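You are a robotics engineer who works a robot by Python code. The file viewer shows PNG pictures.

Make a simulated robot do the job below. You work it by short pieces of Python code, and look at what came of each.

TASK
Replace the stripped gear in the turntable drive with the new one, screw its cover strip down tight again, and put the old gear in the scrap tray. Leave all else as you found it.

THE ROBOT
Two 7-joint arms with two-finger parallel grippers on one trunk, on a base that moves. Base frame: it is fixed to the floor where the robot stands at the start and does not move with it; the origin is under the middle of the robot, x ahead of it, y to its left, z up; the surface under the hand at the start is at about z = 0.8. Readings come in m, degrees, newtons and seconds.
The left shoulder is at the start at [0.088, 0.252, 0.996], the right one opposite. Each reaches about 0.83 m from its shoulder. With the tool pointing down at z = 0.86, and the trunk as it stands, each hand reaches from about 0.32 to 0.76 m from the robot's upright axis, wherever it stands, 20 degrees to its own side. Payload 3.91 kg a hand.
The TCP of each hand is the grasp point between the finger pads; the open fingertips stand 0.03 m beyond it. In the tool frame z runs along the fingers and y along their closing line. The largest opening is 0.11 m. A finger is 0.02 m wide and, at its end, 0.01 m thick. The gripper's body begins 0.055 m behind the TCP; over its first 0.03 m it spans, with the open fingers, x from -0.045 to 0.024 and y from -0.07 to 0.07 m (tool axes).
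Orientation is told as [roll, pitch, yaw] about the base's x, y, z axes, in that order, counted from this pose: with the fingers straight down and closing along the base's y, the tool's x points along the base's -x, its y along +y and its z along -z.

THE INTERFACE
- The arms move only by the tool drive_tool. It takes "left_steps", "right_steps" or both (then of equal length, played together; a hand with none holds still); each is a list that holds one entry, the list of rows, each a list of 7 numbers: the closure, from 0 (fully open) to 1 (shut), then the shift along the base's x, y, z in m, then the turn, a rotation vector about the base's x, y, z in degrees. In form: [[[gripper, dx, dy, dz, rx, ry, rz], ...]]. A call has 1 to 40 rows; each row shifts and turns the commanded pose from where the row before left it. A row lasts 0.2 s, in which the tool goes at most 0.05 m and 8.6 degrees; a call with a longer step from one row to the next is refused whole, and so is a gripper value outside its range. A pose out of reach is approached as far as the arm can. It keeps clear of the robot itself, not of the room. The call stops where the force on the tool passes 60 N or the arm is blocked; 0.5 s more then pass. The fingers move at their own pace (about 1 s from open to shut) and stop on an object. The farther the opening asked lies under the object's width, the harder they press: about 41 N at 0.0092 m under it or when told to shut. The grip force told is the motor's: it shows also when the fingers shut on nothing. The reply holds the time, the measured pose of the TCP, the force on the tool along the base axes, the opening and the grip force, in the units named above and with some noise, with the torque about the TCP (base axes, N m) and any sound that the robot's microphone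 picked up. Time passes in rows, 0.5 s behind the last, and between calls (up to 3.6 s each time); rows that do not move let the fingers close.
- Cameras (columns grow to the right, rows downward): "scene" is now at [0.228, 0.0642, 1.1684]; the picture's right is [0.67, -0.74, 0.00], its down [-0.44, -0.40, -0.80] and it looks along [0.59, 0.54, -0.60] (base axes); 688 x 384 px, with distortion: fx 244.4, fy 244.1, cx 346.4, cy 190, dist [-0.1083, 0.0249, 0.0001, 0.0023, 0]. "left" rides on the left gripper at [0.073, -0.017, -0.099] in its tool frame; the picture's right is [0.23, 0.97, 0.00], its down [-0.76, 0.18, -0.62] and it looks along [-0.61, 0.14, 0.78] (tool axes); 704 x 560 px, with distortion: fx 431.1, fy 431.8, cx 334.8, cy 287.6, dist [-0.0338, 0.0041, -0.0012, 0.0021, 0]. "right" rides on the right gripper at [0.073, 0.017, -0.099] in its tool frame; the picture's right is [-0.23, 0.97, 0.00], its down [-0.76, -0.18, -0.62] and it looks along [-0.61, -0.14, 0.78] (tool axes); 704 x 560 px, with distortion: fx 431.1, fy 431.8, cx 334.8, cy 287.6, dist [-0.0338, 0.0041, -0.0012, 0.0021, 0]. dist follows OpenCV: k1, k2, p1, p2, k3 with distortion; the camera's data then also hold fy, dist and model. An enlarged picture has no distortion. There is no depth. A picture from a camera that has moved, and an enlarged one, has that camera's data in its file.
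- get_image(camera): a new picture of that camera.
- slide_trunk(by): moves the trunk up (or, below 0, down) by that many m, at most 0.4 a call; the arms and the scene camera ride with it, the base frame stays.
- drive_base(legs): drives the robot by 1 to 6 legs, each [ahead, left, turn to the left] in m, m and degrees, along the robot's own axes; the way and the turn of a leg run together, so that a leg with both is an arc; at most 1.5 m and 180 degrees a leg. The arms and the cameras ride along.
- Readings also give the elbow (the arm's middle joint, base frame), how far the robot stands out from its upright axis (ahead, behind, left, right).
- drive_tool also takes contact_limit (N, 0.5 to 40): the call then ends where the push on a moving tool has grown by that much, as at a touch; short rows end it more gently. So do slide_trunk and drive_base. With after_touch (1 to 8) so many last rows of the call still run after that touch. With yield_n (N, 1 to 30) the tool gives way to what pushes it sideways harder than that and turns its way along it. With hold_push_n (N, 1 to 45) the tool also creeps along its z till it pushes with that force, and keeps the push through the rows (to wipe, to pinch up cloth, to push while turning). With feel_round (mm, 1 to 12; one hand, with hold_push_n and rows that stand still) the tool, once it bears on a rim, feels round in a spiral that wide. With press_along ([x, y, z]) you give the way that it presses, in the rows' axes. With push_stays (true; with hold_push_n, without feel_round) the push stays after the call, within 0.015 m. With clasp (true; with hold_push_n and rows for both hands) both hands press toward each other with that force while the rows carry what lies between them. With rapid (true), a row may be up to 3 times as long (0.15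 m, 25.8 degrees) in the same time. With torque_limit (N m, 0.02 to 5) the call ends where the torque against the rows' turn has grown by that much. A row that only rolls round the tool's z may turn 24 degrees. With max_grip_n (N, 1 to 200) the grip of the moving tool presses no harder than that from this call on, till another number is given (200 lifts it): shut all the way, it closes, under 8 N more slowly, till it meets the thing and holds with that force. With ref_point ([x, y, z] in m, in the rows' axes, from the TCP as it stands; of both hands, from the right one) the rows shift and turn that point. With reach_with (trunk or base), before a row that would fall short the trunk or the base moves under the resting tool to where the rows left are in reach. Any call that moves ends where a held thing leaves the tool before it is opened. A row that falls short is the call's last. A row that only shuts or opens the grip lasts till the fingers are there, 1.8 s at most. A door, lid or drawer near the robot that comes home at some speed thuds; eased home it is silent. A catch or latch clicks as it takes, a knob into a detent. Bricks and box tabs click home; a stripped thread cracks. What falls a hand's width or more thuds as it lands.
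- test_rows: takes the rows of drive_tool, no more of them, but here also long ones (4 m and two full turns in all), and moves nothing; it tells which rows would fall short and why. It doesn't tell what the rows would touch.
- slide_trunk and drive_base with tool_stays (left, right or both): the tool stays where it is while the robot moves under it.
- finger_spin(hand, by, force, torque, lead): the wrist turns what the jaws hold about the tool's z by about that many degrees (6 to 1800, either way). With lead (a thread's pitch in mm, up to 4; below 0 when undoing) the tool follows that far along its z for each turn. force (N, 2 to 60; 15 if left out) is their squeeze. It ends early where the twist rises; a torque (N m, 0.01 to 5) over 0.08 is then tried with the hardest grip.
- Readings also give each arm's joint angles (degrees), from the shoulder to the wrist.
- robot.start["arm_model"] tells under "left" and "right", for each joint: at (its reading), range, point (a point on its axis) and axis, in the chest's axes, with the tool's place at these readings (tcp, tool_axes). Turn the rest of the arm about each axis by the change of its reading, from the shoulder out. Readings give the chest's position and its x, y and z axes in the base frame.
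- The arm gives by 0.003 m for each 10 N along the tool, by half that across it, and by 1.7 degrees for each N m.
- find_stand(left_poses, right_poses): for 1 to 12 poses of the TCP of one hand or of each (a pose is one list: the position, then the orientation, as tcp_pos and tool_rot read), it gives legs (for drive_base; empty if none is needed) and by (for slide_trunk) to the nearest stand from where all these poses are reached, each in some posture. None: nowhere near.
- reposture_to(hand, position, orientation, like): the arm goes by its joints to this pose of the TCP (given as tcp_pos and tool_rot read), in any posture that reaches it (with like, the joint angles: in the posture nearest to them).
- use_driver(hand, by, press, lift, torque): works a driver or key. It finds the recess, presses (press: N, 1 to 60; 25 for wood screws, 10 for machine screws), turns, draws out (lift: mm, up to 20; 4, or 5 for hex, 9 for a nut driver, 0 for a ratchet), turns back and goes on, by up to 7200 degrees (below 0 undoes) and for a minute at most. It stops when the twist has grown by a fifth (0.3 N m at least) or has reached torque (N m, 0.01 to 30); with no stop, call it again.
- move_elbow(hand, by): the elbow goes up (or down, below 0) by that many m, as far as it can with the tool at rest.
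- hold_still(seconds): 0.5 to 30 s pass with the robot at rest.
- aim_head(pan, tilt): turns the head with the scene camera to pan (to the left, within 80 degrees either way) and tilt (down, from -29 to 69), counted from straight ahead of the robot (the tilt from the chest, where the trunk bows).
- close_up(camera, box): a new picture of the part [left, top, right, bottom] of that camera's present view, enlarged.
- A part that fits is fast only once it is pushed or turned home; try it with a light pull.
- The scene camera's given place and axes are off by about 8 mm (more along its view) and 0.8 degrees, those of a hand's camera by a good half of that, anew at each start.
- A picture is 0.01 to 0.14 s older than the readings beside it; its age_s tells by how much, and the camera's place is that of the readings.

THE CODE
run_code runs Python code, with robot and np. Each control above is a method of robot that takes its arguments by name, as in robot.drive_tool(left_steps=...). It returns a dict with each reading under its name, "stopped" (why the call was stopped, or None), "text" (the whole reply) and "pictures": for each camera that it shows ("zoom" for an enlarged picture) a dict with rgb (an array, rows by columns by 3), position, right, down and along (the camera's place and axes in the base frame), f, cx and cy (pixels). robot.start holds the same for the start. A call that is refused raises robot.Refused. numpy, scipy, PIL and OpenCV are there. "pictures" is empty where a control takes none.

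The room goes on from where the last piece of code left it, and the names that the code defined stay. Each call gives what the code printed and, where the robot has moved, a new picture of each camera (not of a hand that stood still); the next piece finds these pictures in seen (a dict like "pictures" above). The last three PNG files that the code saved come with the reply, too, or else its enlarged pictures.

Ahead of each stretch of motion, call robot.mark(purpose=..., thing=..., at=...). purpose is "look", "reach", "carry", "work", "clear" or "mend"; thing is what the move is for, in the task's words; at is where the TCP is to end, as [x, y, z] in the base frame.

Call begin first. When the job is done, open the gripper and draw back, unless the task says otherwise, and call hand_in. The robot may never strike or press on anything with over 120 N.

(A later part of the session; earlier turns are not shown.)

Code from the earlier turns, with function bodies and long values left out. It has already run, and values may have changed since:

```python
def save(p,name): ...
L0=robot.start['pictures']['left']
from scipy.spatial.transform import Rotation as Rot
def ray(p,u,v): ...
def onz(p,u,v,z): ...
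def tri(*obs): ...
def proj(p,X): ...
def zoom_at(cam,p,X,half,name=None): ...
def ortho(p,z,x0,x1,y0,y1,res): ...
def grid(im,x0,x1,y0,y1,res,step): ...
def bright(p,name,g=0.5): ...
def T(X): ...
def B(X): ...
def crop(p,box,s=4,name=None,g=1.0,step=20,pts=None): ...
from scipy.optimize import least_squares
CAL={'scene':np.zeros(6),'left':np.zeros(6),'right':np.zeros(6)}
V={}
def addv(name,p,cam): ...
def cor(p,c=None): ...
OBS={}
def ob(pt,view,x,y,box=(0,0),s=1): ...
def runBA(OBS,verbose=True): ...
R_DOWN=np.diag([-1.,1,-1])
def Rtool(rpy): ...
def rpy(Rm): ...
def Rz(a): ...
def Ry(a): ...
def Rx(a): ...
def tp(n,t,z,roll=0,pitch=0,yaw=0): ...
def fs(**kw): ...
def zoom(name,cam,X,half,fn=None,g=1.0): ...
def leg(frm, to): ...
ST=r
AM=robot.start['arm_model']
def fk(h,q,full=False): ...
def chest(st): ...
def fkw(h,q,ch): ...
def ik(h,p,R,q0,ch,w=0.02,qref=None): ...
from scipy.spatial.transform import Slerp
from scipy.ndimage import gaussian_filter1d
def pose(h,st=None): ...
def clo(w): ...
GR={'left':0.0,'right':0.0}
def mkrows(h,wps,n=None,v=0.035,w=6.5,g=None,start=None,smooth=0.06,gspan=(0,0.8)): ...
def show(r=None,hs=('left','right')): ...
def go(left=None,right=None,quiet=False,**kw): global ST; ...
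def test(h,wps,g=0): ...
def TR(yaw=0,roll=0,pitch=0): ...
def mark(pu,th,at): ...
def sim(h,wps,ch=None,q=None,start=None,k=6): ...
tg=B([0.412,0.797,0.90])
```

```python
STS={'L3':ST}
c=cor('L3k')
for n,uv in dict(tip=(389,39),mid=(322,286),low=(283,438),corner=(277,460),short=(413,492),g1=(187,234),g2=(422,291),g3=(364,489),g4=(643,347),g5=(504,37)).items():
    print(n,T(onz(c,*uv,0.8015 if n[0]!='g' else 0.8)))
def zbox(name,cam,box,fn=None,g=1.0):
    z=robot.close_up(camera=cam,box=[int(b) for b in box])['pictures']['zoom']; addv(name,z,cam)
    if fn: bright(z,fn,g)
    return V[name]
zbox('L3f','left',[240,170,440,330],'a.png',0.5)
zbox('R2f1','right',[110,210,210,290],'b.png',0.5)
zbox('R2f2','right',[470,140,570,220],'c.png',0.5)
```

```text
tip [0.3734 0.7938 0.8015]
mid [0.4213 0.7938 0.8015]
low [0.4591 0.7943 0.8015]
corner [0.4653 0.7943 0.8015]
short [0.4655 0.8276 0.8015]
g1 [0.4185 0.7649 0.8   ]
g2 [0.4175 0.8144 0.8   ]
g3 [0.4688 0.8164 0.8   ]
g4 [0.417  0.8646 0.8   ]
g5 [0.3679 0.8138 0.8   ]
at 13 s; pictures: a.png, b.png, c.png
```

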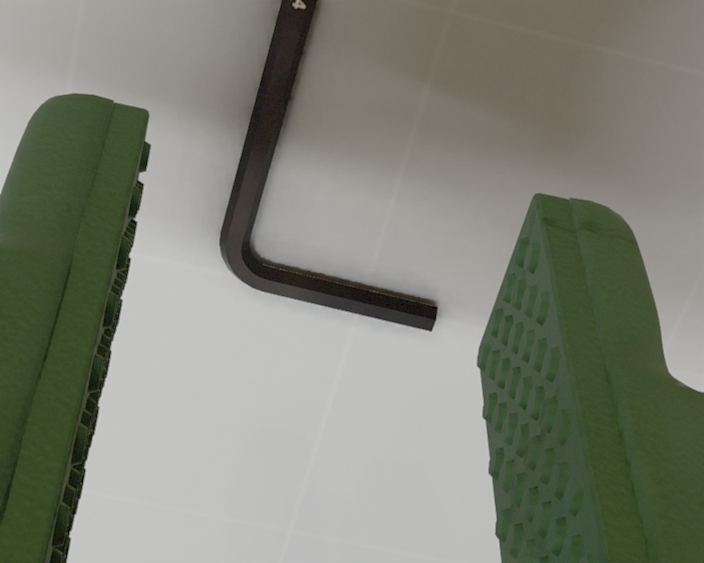

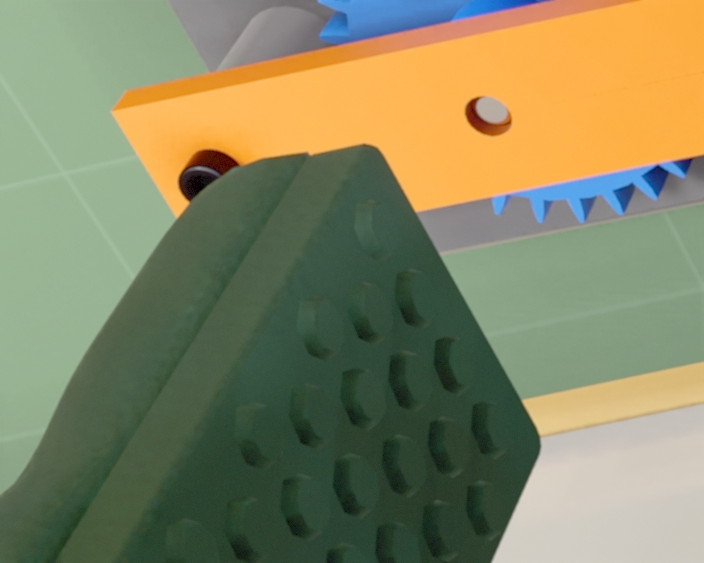

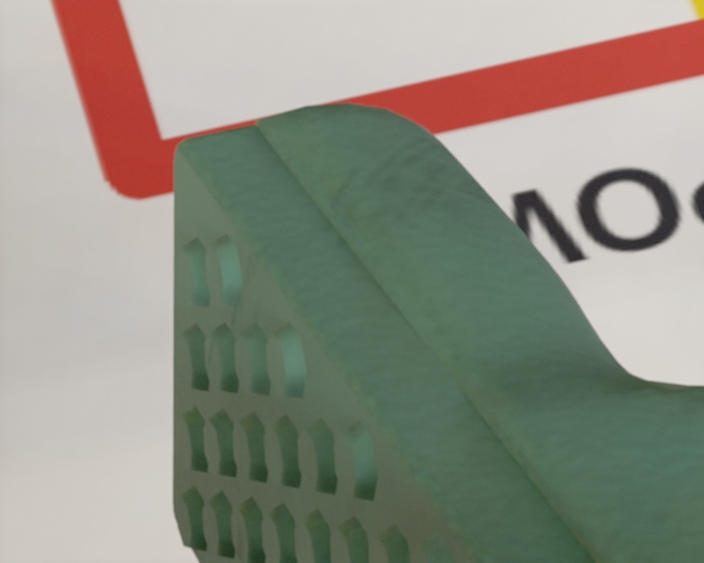

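```python
def camintool(p,st,h):
    tp_,R=pose(h,st); return R.T@(np.array(p['position'])-tp_), R.T@np.stack([p['right'],p['down'],p['along']],1)
CT={}
for h in ('left','right'):
    xs=[camintool(robot.start['pictures'][h],robot.start,h)]
    for i in range(3):
        r=robot.get_image(camera=h); 
        xs.append(camintool(r['pictures'][h],r if h+'_tcp_pos' in r else ST,h))
    print(list(r.keys())[:6]); print(np.array([x[0] for x in xs])); print(xs[0][1],xs[1][1],xs[2][1])
    CT[h]=xs
crop(L0,[150,165,200,240],8,'a.png',0.6,step=10)
crop(L0,[460,235,520,300],8,'b.png',0.6,step=10)
```

```text
['stopped', 'text', 'taken', 'pictures']
[[ 0.0748 -0.0162 -0.0993]
 [ 0.0731 -0.0155 -0.0996]
 [ 0.0731 -0.0155 -0.0996]
 [ 0.0731 -0.0155 -0.0996]]
[[ 0.2298 -0.7602 -0.6078]
 [ 0.9732  0.1816  0.1407]
 [ 0.0033 -0.6238  0.7815]] [[ 0.2266 -0.7617 -0.607 ]
 [ 0.974   0.1773  0.1411]
 [ 0.0001 -0.6232  0.7821]] [[ 0.2266 -0.7617 -0.607 ]
 [ 0.974   0.1773  0.1411]
 [ 0.0001 -0.6232  0.7821]]
['stopped', 'text', 'taken', 'pictures']
[[ 0.0731  0.019  -0.1003]
 [ 0.0751  0.0187 -0.0976]
 [ 0.0751  0.0187 -0.0976]
 [ 0.0751  0.0187 -0.0976]]
[[-0.228  -0.7615 -0.6067]
 [ 0.9737 -0.1783 -0.1421]
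 [ 0.0001 -0.6231  0.7822]] [[-0.2276 -0.7609 -0.6076]
 [ 0.9738 -0.1777 -0.1421]
 [ 0.0002 -0.624   0.7814]] [[-0.2276 -0.7609 -0.6076]
 [ 0.9738 -0.1777 -0.1421]
 [ 0.0002 -0.624   0.7814]]
at 13 s; pictures: a.png, b.png
```

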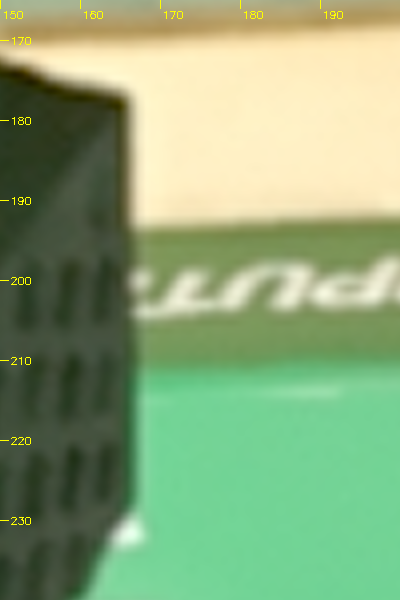

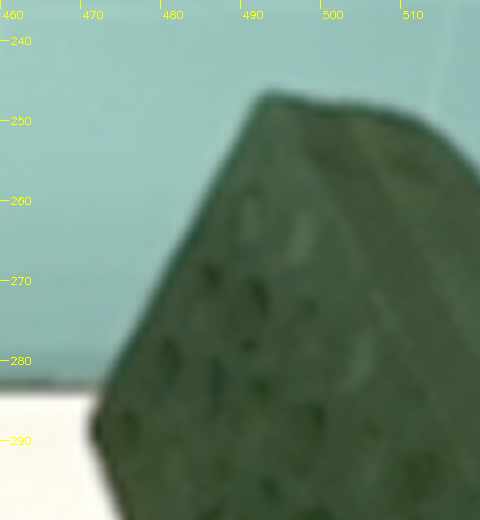

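```python
def orth(M):
    u,_,vt=np.linalg.svd(M); return u@vt
NOM={'right':(np.array([0.073,0.017,-0.099]),orth(np.array([[-0.228,0.9737,0],[-0.7615,-0.1783,-0.6231],[-0.6067,-0.1421,0.7822]]).T)),
     'left':(np.array([0.073,-0.017,-0.099]),orth(np.array([[0.228,0.9737,0],[-0.7615,0.1783,-0.6231],[-0.6067,0.1421,0.7822]]).T))}
def toolfromcam(p,h):
    R=orth(np.stack([p['right'],p['down'],p['along']],1))@NOM[h][1].T
    return np.array(p['position'])-R@NOM[h][0],R
for n in ('L0','L1','L1d','L2','L3','L3k','L3f','R0','R1','R2','R2d','R2f1'):
    p,R=toolfromcam(V[n],V[n]['cam']); print(n,p,rpy(R))
for h in ('left','right'):
    for st in (robot.start,ST):
        p,R,_=fkw(h,st[h+'_joint angles'],chest(st)); print(h,'fk',p,rpy(R),'read',st[h+'_tcp_pos'],st[h+'_tool_rot'])
print(ST['text'])
```

```text
L0 [0.4394 0.2963 1.0302] [-0.0752 -0.0957  0.1037]
L1 [0.4406 0.2971 1.1794] [ 0.0213 -0.009  -0.0937]
L1d [0.4406 0.2971 1.1794] [ 0.0213 -0.009  -0.0937]
L2 [0.4848 0.6617 1.1807] [ 0.1114 -0.125  14.8995]
L3 [0.1929 0.8771 0.9016] [-0.1053  0.292  17.1185]
L3k [0.1929 0.8771 0.9016] [-0.1053  0.292  17.1185]
L3f [0.1929 0.8771 0.9016] [-0.1053  0.292  17.1185]
R0 [ 0.4906 -0.1422  1.0014] [-0.0028  0.0007  0.    ]
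R1 [ 0.4907 -0.1432  1.1501] [ 0.0341  0.0857 -0.0292]
R2 [0.6475 0.2512 1.1506] [-0.0196 -0.0725 15.0283]
R2d [0.6475 0.2512 1.1506] [-0.0196 -0.0725 15.0283]
R2f1 [0.648  0.2516 1.1505] [-0.0243 -0.063  15.0259]
left fk [0.4398 0.2938 1.0289] [ 0.0016 -0.0696  0.0561] read [0.4411, 0.2957, 1.0298] [0.1, 0.0, 0.0]
left fk [0.1936 0.8778 0.9019] [ 0.0062  0.2844 17.1358] read [0.1934, 0.8758, 0.901] [-0.1, 0.3, 17.2]
right fk [ 0.4915 -0.1452  0.9989] [-0.0665  0.0069  0.0068] read [0.4907, -0.1442, 1.0001] [0.0, 0.0, 0.0]
right fk [0.649  0.2516 1.1512] [-0.0682  0.0059 14.9822] read [0.6504, 0.2505, 1.1518] [0.0, 0.0, 15.0]
clock: 13.3
left_tcp_pos: [0.1934, 0.8758, 0.901]
left_tool_rot: [-0.1, 0.3, 17.2]
left_contact_force: [1.4, 0.6, 0.1]
left_moment: [-0.02, 0.01, 0.02]
left_grip_width: 0.0357
left_finger_force: 0.0
left_joint angles: [72.6, 122.9, -76.9, 122.0, 97.2, -57.6, 1.9]
left_elbow: [-0.0484, 0.7798, 1.2552]
right_tcp_pos: [0.6504, 0.2505, 1.1518]
right_tool_rot: [0.0, 0.0, 15.0]
right_contact_force: [0.0, -0.7, 0.5]
right_moment: [0.03, 0.01, -0.02]
right_grip_width: 0.1098
right_finger_force: 0.0
right_joint angles: [126.3, 28.9, -68.8, 92.7, -79.1, 115.3, -112.1]
right_elbow: [0.5858, -0.0175, 1.2032]
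left joints allow a turn about the tool's z of: [170.0, -170.0]
trunk travel left (down, up): [-0.405, 0.109]
robot x, y, heading: [0.136, 0.2626, 14.8]
stands out: [0.54, 0.289, 0.635, 0.464]
chest position: [0.1796, 0.2754, 1.1506]
chest axes: [[0.8655, 0.2318, -0.4441], [-0.2587, 0.966, 0.0], [0.429, 0.1149, 0.896]]
head pan, tilt: [12.1, 66.0]
at 13 s; pictures: none, as the robot has not moved
```

```python
for k in ('scL','scR','h1','h2','dFL','dFR'): OBS[k]={}
def obs(view,**kw):
    for k,uv in kw.items(): ob(k,view,*uv)
obs('L1d',h1=(268,330),h2=(138,332),sFL=(528,296),sBL=(544,359),scL=(502,335),pin=(422,272),dFL=(584,84))
obs('S3d',h1=(339.5,159),h2=(432,155),sFL=(151,186),sBL=(149,148),sFR=(560,169),sBR=(555,131),scL=(172,155),scR=(535,139),pin=(250,219))
obs('R2d',h1=(357,295.5),h2=(246,318),sFR=(81,317),dFL=(590,46))
obs('R2s',sFL=(420,70),sBL=(506,344),scL=(343,257))
obs('S4d',h1=(352.5,173),h2=(452.5,188),sBL=(150,120),sFR=(596,231),sBR=(589,183),scL=(180,138),scR=(573,197),pin=(219,197))
obs('Z1d',h1=(319,113),h2=(412,81),sBL=(102,170),sBR=(521,33),pin=(237,190))
obs('L1',s12=(311,303),s6=(343,301),sout=(395,299),spow=(450,297),sB=(591,293),sA=(629,292),uA=(255,175),uB=(213,177),bsL=(281,119),power=(67,184),out=(12,188),sgBR=(286,216))
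obs('R2',s12=(422,108),s6=(470,96),sout=(549,77),spow=(636,56),sin2=(683,45),signTR=(429,352),sgBR=(362,19))
obs('L2',spow=(64,127),sin2=(101,134),sB=(241,163),sA=(288,172))
obs('L0',spow=(486,410),sB=(669,403),sgBR=(270,290.5))
obs('R1',bsR=(350,185),v6=(424,208),v12=(391,224),out=(483,183),power=(545,153),data=(661,101))
obs('S4',sA=(273,93),sB=(290,95),s12=(433.5,115.5),s6=(416.5,112.5),uA=(448,190),uB=(470,193))
FING={'left':[('L3f',0.0357,1,-1,(149,110)),('L3f',0.0357,1,1,(535,193)),('L3f',0.0357,-1,1,(477,358)),('L0',0.1099,1,-1,(166.3,176.2)),('L0',0.1099,-1,-1,(166.8,228.5)),('L0',0.1099,1,1,(492.3,246)),('L0',0.1099,-1,1,(470.6,288.3))],
      'right':[('R2f1',0.1098,1,-1,(376,143)),('R2f1',0.1098,-1,-1,(544,443)),('R2f2',0.1098,1,1,(174,142)),('R2f2',0.1098,-1,1,(174,515))]}
def tview(v,c=None):
    # view expressed in its own tool frame
    p=dict(V[v] if isinstance(v,str) else v); h=p['cam']; p['position']=NOM[h][0]; p['right'],p['down'],p['along']=NOM[h][1].T
    return cor(p,c)
import re
def station(v):
    m=re.match(r'([A-Z])(\d+)',v); return ('S' if m.group(1)=='Z' else m.group(1))+m.group(2)
SOFF={}
def runBA2():
    names=[k for k in OBS if len(set(station(v) for v in OBS[k]))>1]
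    X0=np.array([tri(*[(cor(v),*uv) for v,uv in OBS[k].items()])[0] for k in names])
    views=sorted(set(v for k in names for v in OBS[k])); sts=sorted(set(station(v) for v in views)); cams=list(CAL); ns=len(sts)
    idx={v:([i for i,k in enumerate(names) if v in OBS[k]],np.array([OBS[k][v] for k in names if v in OBS[k]])) for v in views}
    def res(x,pr=False):
        C={c:x[6*i:6*i+6] for i,c in enumerate(cams)}; fa,fz,fd=x[18:21]; so=x[21:21+6*ns].reshape(-1,6); P=x[21+6*ns:].reshape(-1,3)
        r=[]
        for v in views:
            q=cor(V[v],C[V[v]['cam']]+so[sts.index(station(v))]); e=proj(q,P[idx[v][0]])-idx[v][1]
            r.append(e.ravel()/0.8)
            if pr and np.abs(e).max()>1.8: print(v,[(names[i],ee.round(1)) for i,ee in zip(idx[v][0],e) if np.abs(ee).max()>1.8])
        for h in FING:
            for v,w,sx,sy,uv in FING[h]:
                q=tview(v,C[h]); e=(proj(q,[sx*(0.01+fa),sy*(w/2+fd),0.03+fz])-uv)/q['f']*0.15
                r.append(e/0.0002)
                if pr: print('fing',v,sx,sy,(e*1000).round(2))
        for c in cams:
            s=1 if c=='scene' else 0.6
            r+=[C[c][:3]/(np.array([0.005,0.005,0.008])*s),C[c][3:]/np.radians(0.6*s)]
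        r+=[(so[:,:3]/0.001).ravel(),(so[:,3:]/np.radians(0.05)).ravel(),np.array([fa/0.0005,fz/0.0005,(fd-0.0006)/0.0005])]
        return np.concatenate(r)
    sol=least_squares(res,np.r_[np.concatenate([CAL[c] for c in cams]),np.zeros(3+6*ns),X0.ravel()],x_scale=0.01,loss='soft_l1',f_scale=2)
    res(sol.x,True); sd=np.sqrt(np.diag(np.linalg.inv(sol.jac.T@sol.jac)))
    for i,c in enumerate(cams):
        CAL[c]=sol.x[6*i:6*i+6]; print(c,CAL[c][:3]*1000,np.degrees(CAL[c][3:]),'sd',(sd[6*i:6*i+3]*1000).round(2),np.degrees(sd[6*i+3:6*i+6]).round(2))
    print('finger',sol.x[18:21])
    for s,o in zip(sts,sol.x[21:21+6*ns].reshape(-1,6)): SOFF[s]=o; print(s,(o[:3]*1000).round(1),np.degrees(o[3:]).round(2))
    return dict(zip(names,sol.x[21+6*ns:].reshape(-1,3)))
P=runBA2()
for k,X in P.items(): print(k,T(X))
c=cor('L3k')
for n,uv in dict(tip=(389,39),mid=(322,286),low=(283,438),corner=(277,460),short=(413,492),g1=(187,234),g2=(422,291),g3=(364,489),g4=(643,347),g5=(504,37)).items():
    print(n,T(onz(c,*uv,0.802 if n[0]!='g' else 0.8)))
```

```text
L1d [('scL', array([-1. ,  2.1])), ('dFL', array([-2.2, -0.4]))]
R2d [('dFL', array([4.1, 0.2]))]
S4 [('uA', array([ 0.2, -2.8])), ('uB', array([-0.3, -2.2]))]
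fing L3f 1 -1 [-0.07 -0.02]
fing L3f 1 1 [-0.1  -0.06]
fing L3f -1 1 [-0.01 -0.58]
fing L0 1 -1 [0.09 0.12]
fing L0 -1 -1 [-0.04  0.02]
fing L0 1 1 [0.3  0.09]
fing L0 -1 1 [-0.11  0.19]
fing R2f1 1 -1 [-0.02 -0.03]
fing R2f1 -1 -1 [ 0.04 -0.02]
fing R2f2 1 1 [ 0.05 -0.04]
fing R2f2 -1 1 [-0.05  0.09]
scene [ -6.4934   1.0019 -14.1831] [-0.3485 -0.7678  0.4373] sd [1.13 1.4  1.01] [0.13 0.11 0.07]
left [ 2.219  -2.0522 -0.8053] [ 0.9168 -0.383  -0.287 ] sd [0.42 0.6  0.69] [0.19 0.15 0.07]
right [ 2.752  -1.0879  1.2919] [-0.6655  0.1202 -0.1479] sd [0.49 0.71 0.63] [0.25 0.16 0.08]
finger [-0.0003 -0.      0.0009]
L0 [0.2 0.5 0.2] [-0.01  0.    0.02]
L1 [-0.5 -0.2  0.1] [ 0.01 -0.02 -0.04]
L2 [-0.1 -0.1 -0. ] [ 0. -0.  0.]
R0 [-0.1  0.2  0.6] [-0.   -0.01 -0.  ]
R1 [ 0.1 -0.1 -0.1] [ 0.  0. -0.]
R2 [-0.   0.  -0.3] [-0.01  0.   -0.  ]
S0 [-0.1 -0.2  0. ] [ 0.01 -0.    0.01]
S1 [ 0.1 -0.1 -0.4] [-0.    0.01  0.01]
S2 [-0.   0.4 -0.2] [-0.    0.01 -0.01]
S3 [-0.2  0.2  0.4] [-0.01  0.01 -0.02]
S4 [-0.  -0.2 -0. ] [ 0.01 -0.02  0.02]
bsL [0.559  0.1107 0.8108]
bsR [ 0.5661 -0.3115  0.8107]
uA [0.6053 0.0826 0.8463]
uB [0.6056 0.0384 0.8472]
data [ 0.606  -0.0213  0.8483]
power [ 0.6074 -0.1234  0.848 ]
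out [ 0.6088 -0.1865  0.8489]
v6 [ 0.6093 -0.2484  0.8478]
v12 [ 0.6103 -0.2862  0.8476]
ghole [0.4515 0.0364 0.8277]
bw [0.49   0.049  0.8032]
scL [0.8053 0.0011 0.8748]
scR [ 0.8052 -0.155   0.8742]
h1 [ 0.8049 -0.0709  0.8702]
h2 [ 0.8048 -0.1108  0.87  ]
signTR [0.8264 0.107  1.0661]
signBack [0.8674 0.1075 0.8047]
dFL [0.7657 0.0176 0.8004]
sFL [0.7922 0.0113 0.8711]
sBL [0.8185 0.011  0.8704]
pin [ 0.8051 -0.0309  0.8449]
sFR [ 0.792  -0.1649  0.87  ]
sBR [ 0.8174 -0.1658  0.8701]
s12 [0.7325 0.1372 0.9054]
s6 [0.7314 0.1733 0.9055]
sout [0.7307 0.2314 0.9048]
spow [0.7293 0.2924 0.9055]
sB [0.7281 0.4469 0.9042]
sA [0.7275 0.4892 0.9044]
sgBR [0.677  0.105  0.8048]
sin2 [0.7286 0.3241 0.9059]
tip [0.3708 0.7943 0.802 ]
mid [0.4186 0.7942 0.802 ]
low [0.4561 0.7947 0.802 ]
corner [0.4622 0.7947 0.802 ]
short [0.4622 0.8278 0.802 ]
g1 [0.416  0.7653 0.8   ]
g2 [0.4148 0.8148 0.8   ]
g3 [0.4658 0.8167 0.8   ]
g4 [0.4141 0.8649 0.8   ]
g5 [0.3653 0.8143 0.8   ]
at 13 s; pictures: none, as the robot has not moved
```

```python
CHS=[]
def fused(h):
    img=robot.get_image(camera=h)['pictures'][h]
    p1,R1=toolfromcam(img,h); p2,R2,_=fkw(h,ST[h+'_joint angles'],chest(ST)); p3=np.array(ST[h+'_tcp_pos']); R3=Rtool(ST[h+'_tool_rot'])
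    return 0.375*p1+0.25*p2+0.375*p3,orth(2*R1+R2+R3)
_pose0=pose
def pose(h,st=None):
    return _pose0(h,st) if st is not None else fused(h)
def fview(v):
    # hand view placed at the fused tool pose that was stored with it
    p=dict(V[v]); h=p['cam']; tp_,R=p['tool']
    p['position']=tp_+R@NOM[h][0]; p['right'],p['down'],p['along']=(R@NOM[h][1]).T
    return cor(p)
def addv(name,p,cam):
    q=dict(p); q['cam']=cam
    if cam!='scene': q['tool']=fused(cam)
    V[name]=q; return q
def still(h,n,g=None): return [[GR[h] if g is None else g,0,0,0,0,0,0] for _ in range(n)]
def lin(h,d,n,g=None,rv=(0,0,0)): return [[GR[h] if g is None else g,*[float(x)/n for x in d],*[float(x)/n for x in rv]] for _ in range(n)]
mark('reach','hex key',B([0.407,0.7943,0.830]))
go(left=mkrows('left',[(B([0.407,0.7943,0.835]),TR(0.3))],v=0.025,g=clo(0.02)))
go(left=lin('left',[0,0,-0.008],8),contact_limit=2.5)
print(T(pose('left')[0]))
zbox('L4k','left',[200,20,500,300],'a.png',0.7)
```

```text
t 14.6 stopped None
left T [0.4061 0.7933 0.833 ] rot [0.0, 0.0, 15.1] F [0.2 0.  0.5] M [ 0.01 -0.02  0.  ] w 0.0199 gf 0.1 
   q [69.2, 116.9, -85.4, 120.0, 89.1, -46.9, 4.5] elbow [0.1773 0.784  1.2348]
  > left joints allow a turn about the tool's z of: [170.0, -160.0]
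t 16.6 stopped stopped in row 8 (left hand): the force on the tool changed by as much as was asked; the commanded pose now lies on the row's line, as far along as the tool got
left T [0.407  0.7926 0.83  ] rot [0.0, -0.1, 15.1] F [ 0.2 -0.6 -0.2] M [0.   0.01 0.02] w 0.0199 gf 0.1 
   q [68.9, 116.4, -85.6, 119.8, 88.7, -46.4, 4.9] elbow [0.1827 0.7822 1.2311]
  > left joints allow a turn about the tool's z of: [170.0, -160.0]
  > stopped in row 8 (left hand): the force on the tool changed by as much as was asked; the commanded pose now lies on the row's line, as far along as the tool got
[0.4069 0.7935 0.8303]
at 17 s; pictures: scene, left, a.png
```

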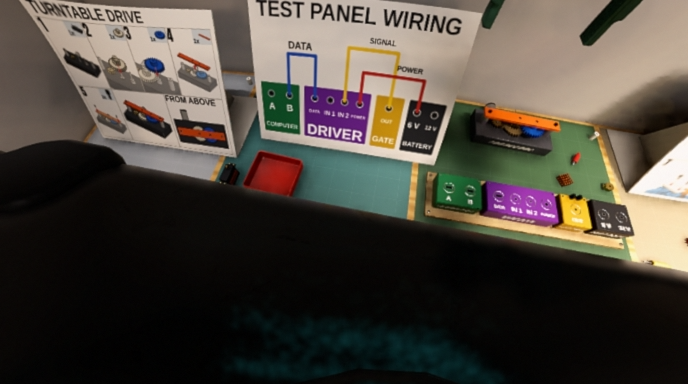

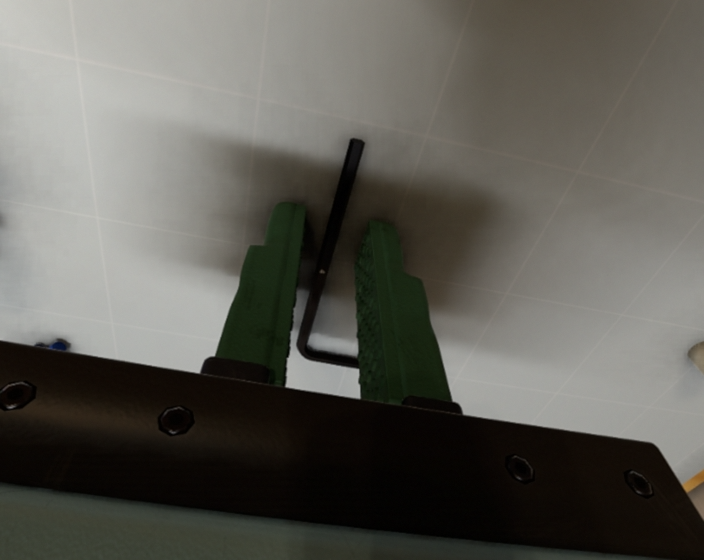

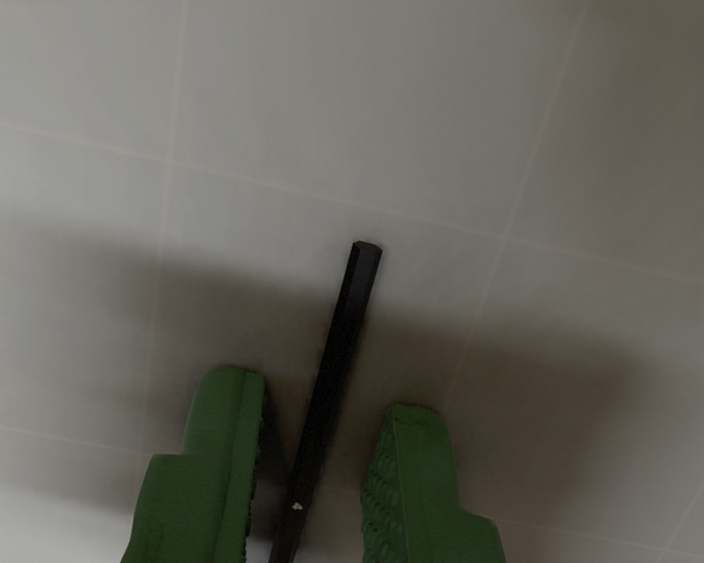

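```python
KEYPICK=pose('left')
c=fview('L4k')
for n,uv in dict(tip=(367,247),mid=(297,506),g5=(503,237),g6=(173,162),g1=(145,452)).items(): print(n,T(onz(c,*uv,0.802 if n[0]!='g' else 0.8)))
obs('L4k',g5=(503,237),g1=(145,452),k4=(297,506)); obs('L3k',g5=(504,37),g1=(187,234),k4=(322,286))
go(left=still('left',3,1.0),max_grip_n=30)
zbox('L5k','left',[200,100,500,400],'a.png',0.6)
```

```text
tip [0.3722 0.7934 0.802 ]
mid [0.4206 0.7933 0.802 ]
g5 [0.3667 0.8129 0.8   ]
g6 [0.3676 0.7637 0.8   ]
g1 [0.4169 0.7649 0.8   ]
t 18.2 stopped None
left T [0.4059 0.793  0.8303] rot [0.0, -0.1, 15.1] F [ 0.7 -0.5  0.3] M [0.01 0.01 0.  ] w 0.0035 gf 25.7 
   q [68.9, 116.4, -85.6, 119.7, 88.8, -46.4, 4.7] elbow [0.1827 0.7822 1.2311]
  > left_mean force: [-0.2, -0.04, 0.06]
  > right_mean force: [-0.15, -0.15, 0.0]
  > left joints allow a turn about the tool's z of: [170.0, -160.0]
at 18 s; pictures: scene, left, a.png
```

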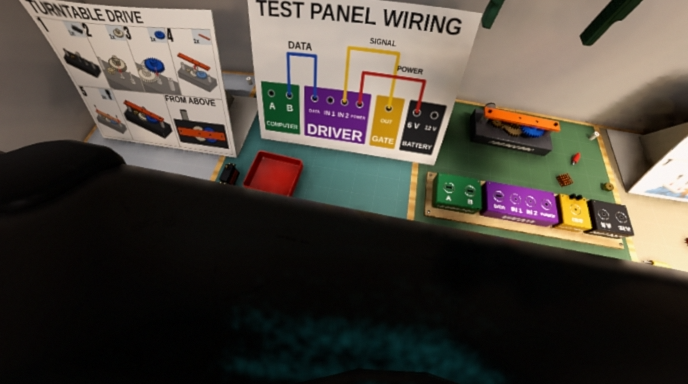

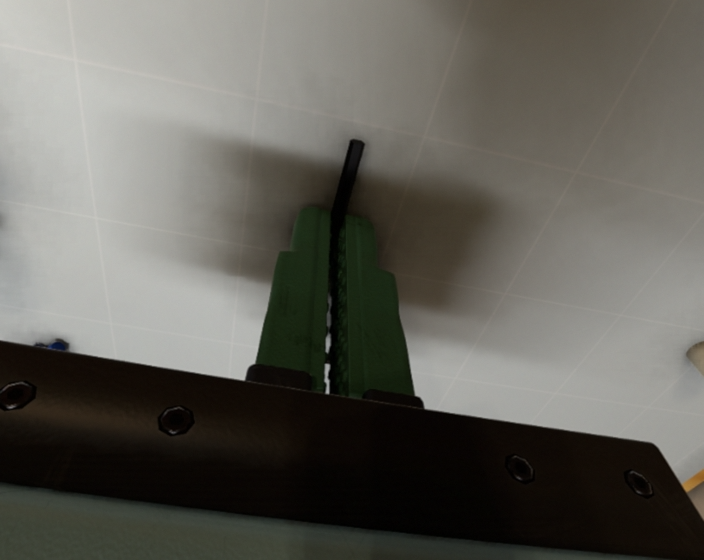

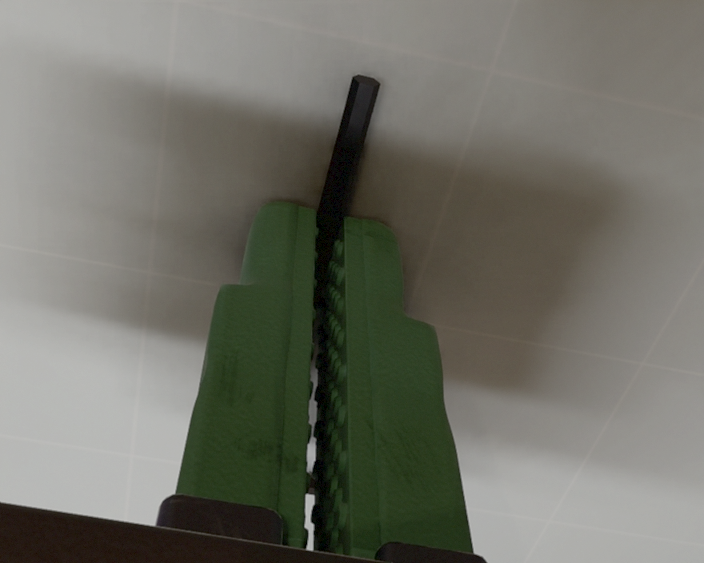

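```python
al=48
RL=TR(-90,-al); RR=TR(0,90-al); H=B([0.585,0.20,1.08])
LH=H+(0.0568+0.002)*RL[:,0]-0.028*RL[:,2]
wl=[(B([0.407,0.793,0.90]),None),(B([0.45,0.72,1.0]),TR(-15,-3)),(B([0.56,0.46,1.07]),TR(-60,-25)),(LH,RL)]
wr=[(H-0.075*RR[:,2],RR)]
rl=mkrows('left',wl,n=26,smooth=0.04); rr=still('right',8)+mkrows('right',wr,n=18,g=clo(0.04))
t=robot.test_rows(left_steps=[rl],right_steps=[rr])['text']; print(t)
if 'every row' in t:
    mark('carry','hex key (to the right hand)',LH)
    go(left=rl,right=rr)
    zoom('R6k','right',H+0.02*RR[:,2],150,'a.png',0.6)
    zoom('S6k','scene',H+0.03*RR[:,2],100,'b.png',0.6)
    zbox('L6k','left',[200,100,500,400],'c.png',0.6)
```

```text
every row is in reach
t 19.7 stopped stopped in row 6 (left hand): the held thing left the tool; the commanded pose is now the measured one
left T [0.4244 0.7599 0.9426] rot [-1.3, -0.5, 8.7] F [ 0.  -0.6 -0.9] M [0.02 0.03 0.03] w 0.0 gf 31.8 
   q [72.8, 125.8, -69.0, 128.0, 101.7, -62.4, -2.6] elbow [0.1453 0.758  1.2666]
right T [0.6917 0.0742 1.15  ] rot [-0.1, 0.1, 15.0] F [ 0.4 -0.1 -0.3] M [-0.02  0.03 -0.03] w 0.1098 gf 0.1 
   q [126.3, 28.9, -68.8, 92.7, -79.1, 115.3, -112.1] elbow [ 0.559  -0.1685  1.2035]
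  > left joints allow a turn about the tool's z of: [170.0, -210.0]
  > right joints allow a turn about the tool's z of: [290.0, -60.0]
  > stopped in row 6 (left hand): the held thing left the tool; the commanded pose is now the measured one
Traceback (most recent call last):
  File "code29", line 12, in <module>
    zoom('R6k','right',H+0.02*RR[:,2],150,'a.png',0.6)
    ~~~~^^^^^^^^^^^^^^^^^^^^^^^^^^^^^^^^^^^^^^^^^^^^^^
  File "code18", line 5, in zoom
    z=zoom_at(cam,cor(p),X,half); addv(name,z,cam)
  File "code7", line 10, in zoom_at
    z=robot.close_up(camera=cam,box=box)['pictures']['zoom']
      ~~~~~~~~~~~~~~^^^^^^^^^^^^^^^^^^^^
Refused: -227 is not a number from 0 to 560
at 20 s; pictures: scene, left
```

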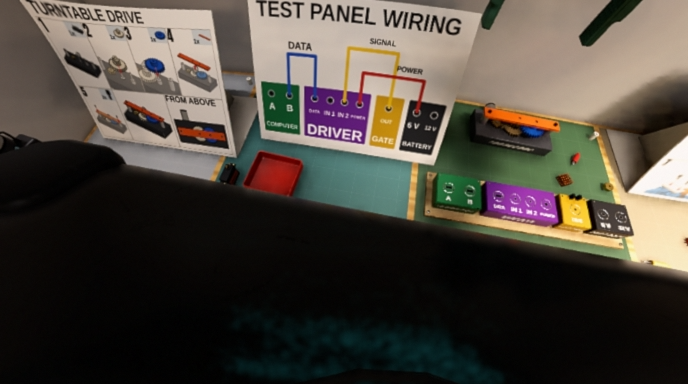

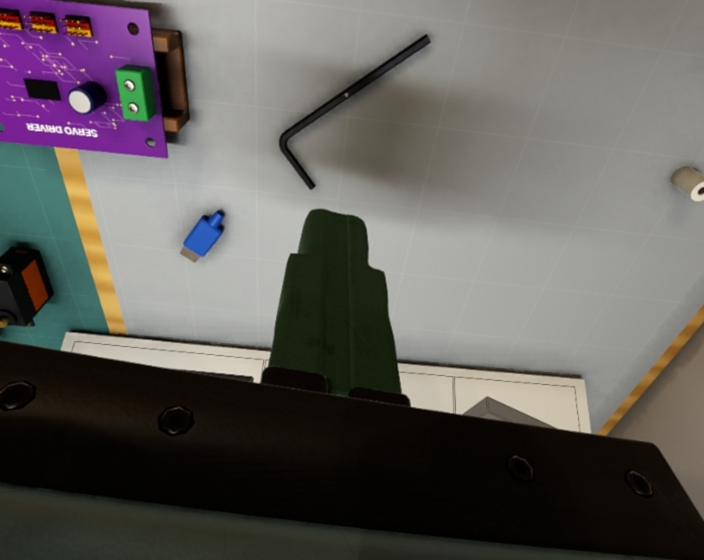

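```python
print(ST['text'][-400:])
zbox('L6k','left',[250,20,470,195],'a.png',0.7)
addv('L6',robot.get_image(camera='left')['pictures']['left'],'left')
c=fview('L6')
for n,uv in dict(tip=(428,39),mid=(346,95),low=(288,135),corner=(280,141),short=(313,188),usb=(204,235),spacer=(682,180)).items(): print(n,T(onz(c,*uv,0.802)))
print(T(onz(cor('L3'),96,258,0.802)),T(onz(cor('L3'),620,257,0.802)))
```

```text
-60.0]
trunk travel left (down, up): [-0.404, 0.11]
robot x, y, heading: [0.136, 0.2626, 14.8]
stands out: [0.541, 0.289, 0.616, 0.464]
chest position: [0.1799, 0.2752, 1.1502]
chest axes: [[0.8651, 0.2318, -0.4448], [-0.2587, 0.966, 0.0002], [0.4297, 0.1149, 0.8956]]
head pan, tilt: [12.1, 66.0]
stopped in row 6 (left hand): the held thing left the tool; the commanded pose is now the measured one
tip [0.3745 0.7966 0.802 ]
mid [0.4052 0.7607 0.802 ]
low [0.43   0.7316 0.802 ]
corner [0.4339 0.7273 0.802 ]
short [0.4596 0.7482 0.802 ]
usb [0.5018 0.6805 0.802 ]
spacer [0.425  0.9601 0.802 ]
[0.5015 0.6832 0.802 ] [0.4226 0.9632 0.802 ]
at 20 s; pictures: a.png
```

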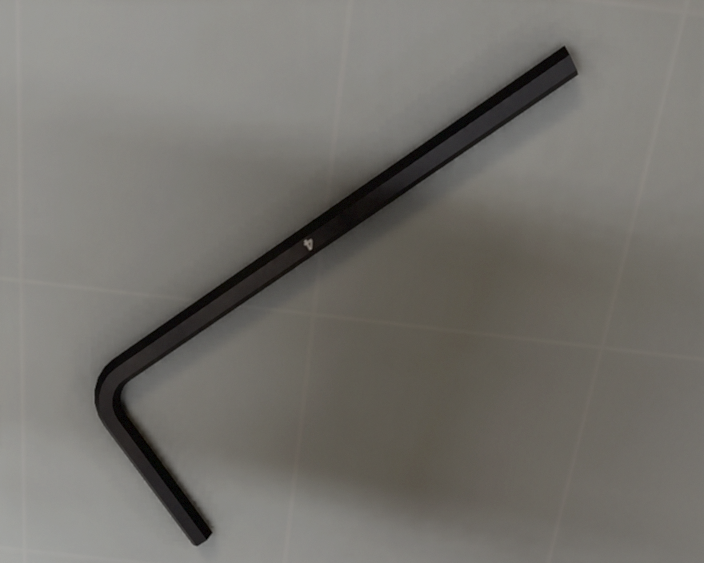

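```python
g=B([0.4046,0.762,0.8345])
mark('mend','hex key (pick it up again)',g-[0,0,0.0045])
go(left=mkrows('left',[(g+[0,0,0.025],TR(-49.4)),(g,None)],v=0.022,g=clo(0.02)))
zbox('L7k','left',[200,90,560,400],'a.png',0.7)
```

```text
t 22.1 stopped None
left T [0.4029 0.7627 0.8335] rot [-0.1, 0.1, -33.9] F [-0.9  0.4 -0.5] M [ 0.    0.04 -0.03] w 0.0201 gf 0.1 
   q [69.5, 117.3, -85.6, 126.2, 83.8, -47.4, -36.9] elbow [0.1764 0.7789 1.2324]
  > left joints allow a turn about the tool's z of: [130.0, -210.0]
at 22 s; pictures: scene, left, a.png
```

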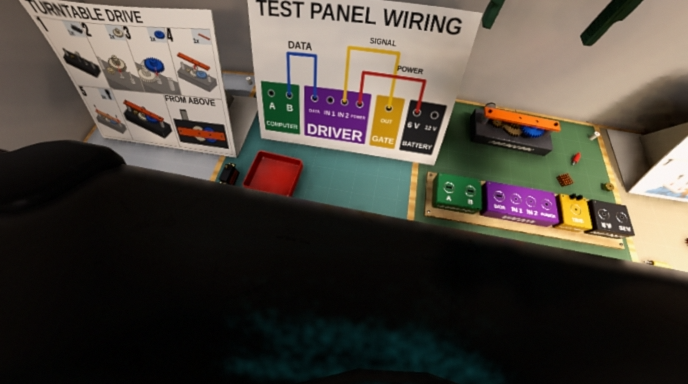

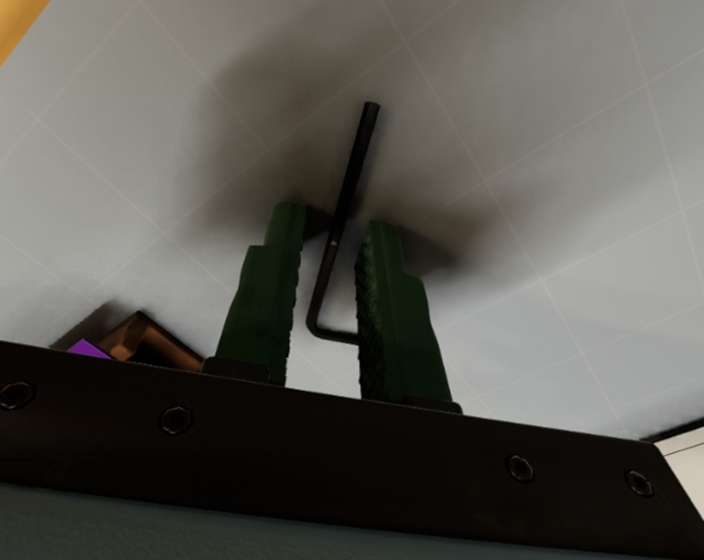

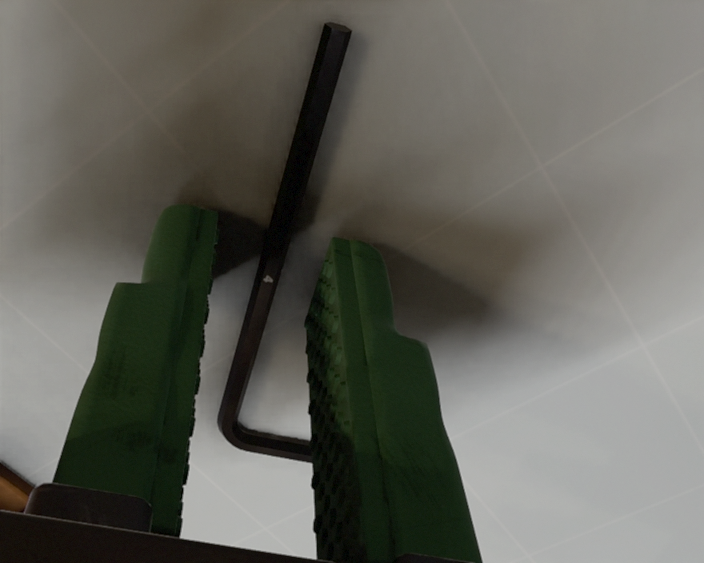

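```python
c=fview('L7k'); tp_,R=V['L7k']['tool']
for n,uv in dict(tip=(338,29),mid=(268,279),low=(230,415),corner=(225,436)).items():
    X=onz(c,*uv,0.802); print(n,T(X),R.T@(X-tp_))
print(T(tp_))
go(left=lin('left',[0,0,0.8290-tp_[2]],3)+still('left',2))
```

```text
tip [0.3749 0.7979 0.802 ] [0.0448 0.0019 0.0318]
mid [0.4061 0.7615 0.802 ] [-0.0031  0.0016  0.0317]
low [0.43   0.7336 0.802 ] [-0.0398  0.0014  0.0317]
corner [0.4345 0.7288 0.802 ] [-0.0464  0.0015  0.0317]
[0.4029 0.7628 0.8337]
t 23.2 stopped None
left T [0.4053 0.763  0.8302] rot [-0.1, 0.1, -33.9] F [-2.7  0.3  2.6] M [ 0.02 -0.01  0.01] w 0.0199 gf 0.0 
   q [69.3, 116.7, -85.8, 125.7, 83.4, -47.2, -36.6] elbow [0.1805 0.7849 1.2322]
  > left_mean force: [-1.62, -0.74, 2.83]
  > right_mean force: [-0.01, -0.18, 0.22]
  > left joints allow a turn about the tool's z of: [130.0, -210.0]
at 23 s; pictures: scene, left
```

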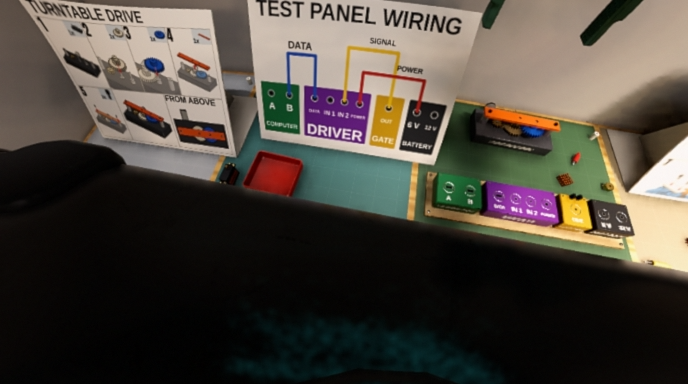

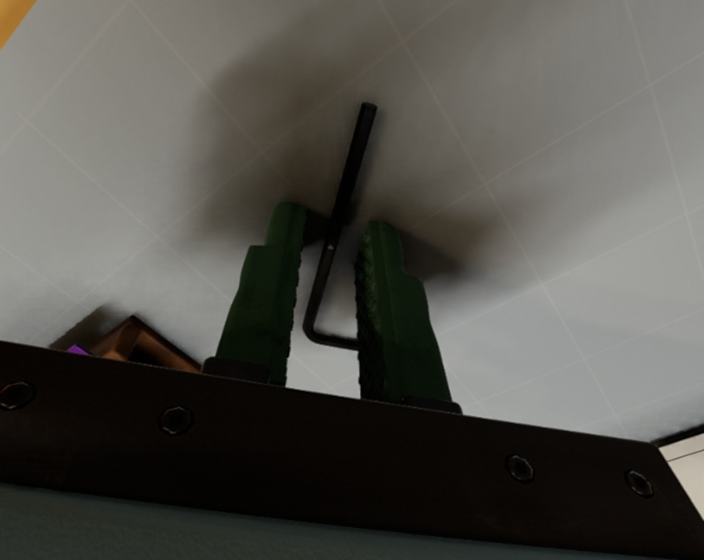

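```python
go(left=still('left',5,1.0),max_grip_n=9)
zbox('L8k','left',[200,90,560,400],'a.png',0.6)
zbox('L8f','left',[290,180,390,260],'b.png',0.45)
```

```text
t 25.4 stopped None
left T [0.4046 0.761  0.831 ] rot [0.0, 0.0, -34.5] F [ 0.3 -1.   2.4] M [-0.01  0.01 -0.01] w 0.0039 gf 10.4 
   q [69.2, 116.7, -85.8, 125.8, 83.3, -46.9, -36.9] elbow [0.1805 0.7849 1.2322]
  > left_mean force: [-0.71, -0.61, 3.73]
  > right_mean force: [-0.01, 0.01, -0.21]
  > left joints allow a turn about the tool's z of: [130.0, -210.0]
at 25 s; pictures: scene, left, a.png, b.png
```

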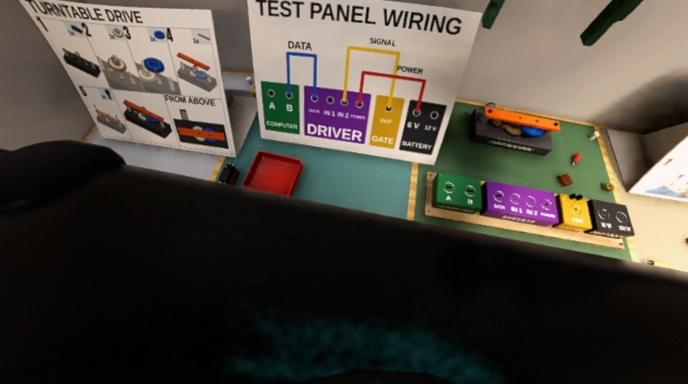

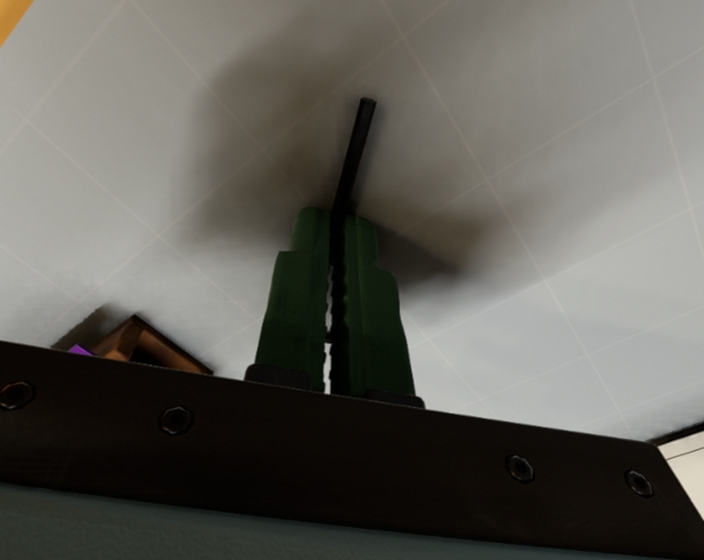

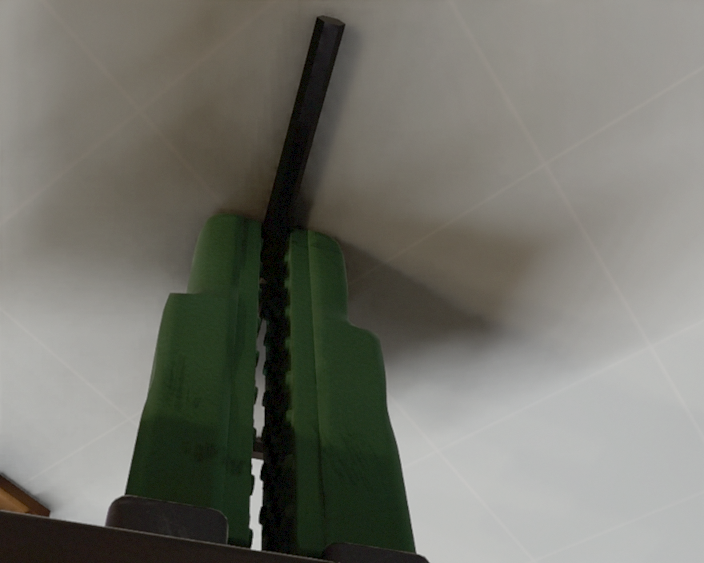

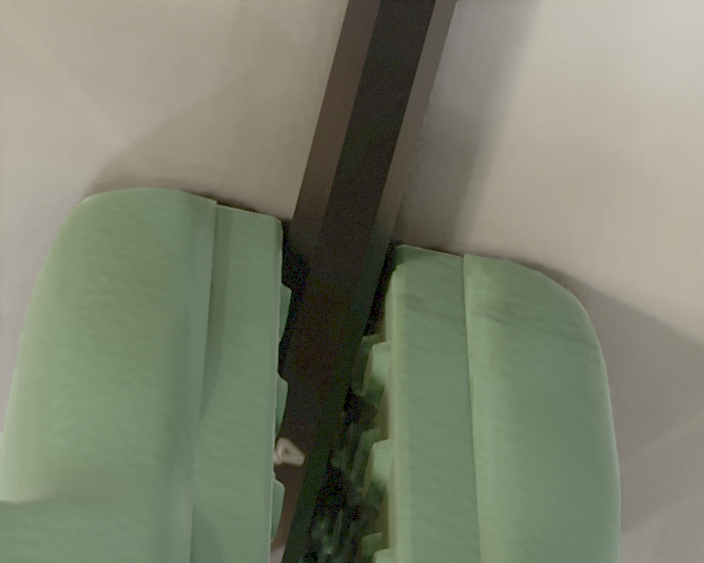

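```python
mark('carry','hex key (to the right hand)',LH)
go(left=lin('left',[0,0,0.003],2)+lin('left',[0,0,0.012],3))
zbox('L9k','left',[200,70,560,380],'a.png',0.6)
zbox('L9f','left',[290,180,390,260],'b.png',0.45)
zbox('L9t','left',[320,70,420,150],'c.png',0.45)
```

```text
t 26.8 stopped None
left T [0.4056 0.763  0.8441] rot [0.0, 0.1, -34.5] F [-0.6 -0.   0.2] M [-0.01 -0.01  0.01] w 0.0039 gf 10.7 
   q [69.4, 118.5, -84.0, 126.7, 85.4, -48.5, -38.3] elbow [0.1713 0.776  1.2418]
  > left joints allow a turn about the tool's z of: [130.0, -210.0]
at 27 s; pictures: scene, left, a.png, b.png, c.png
```

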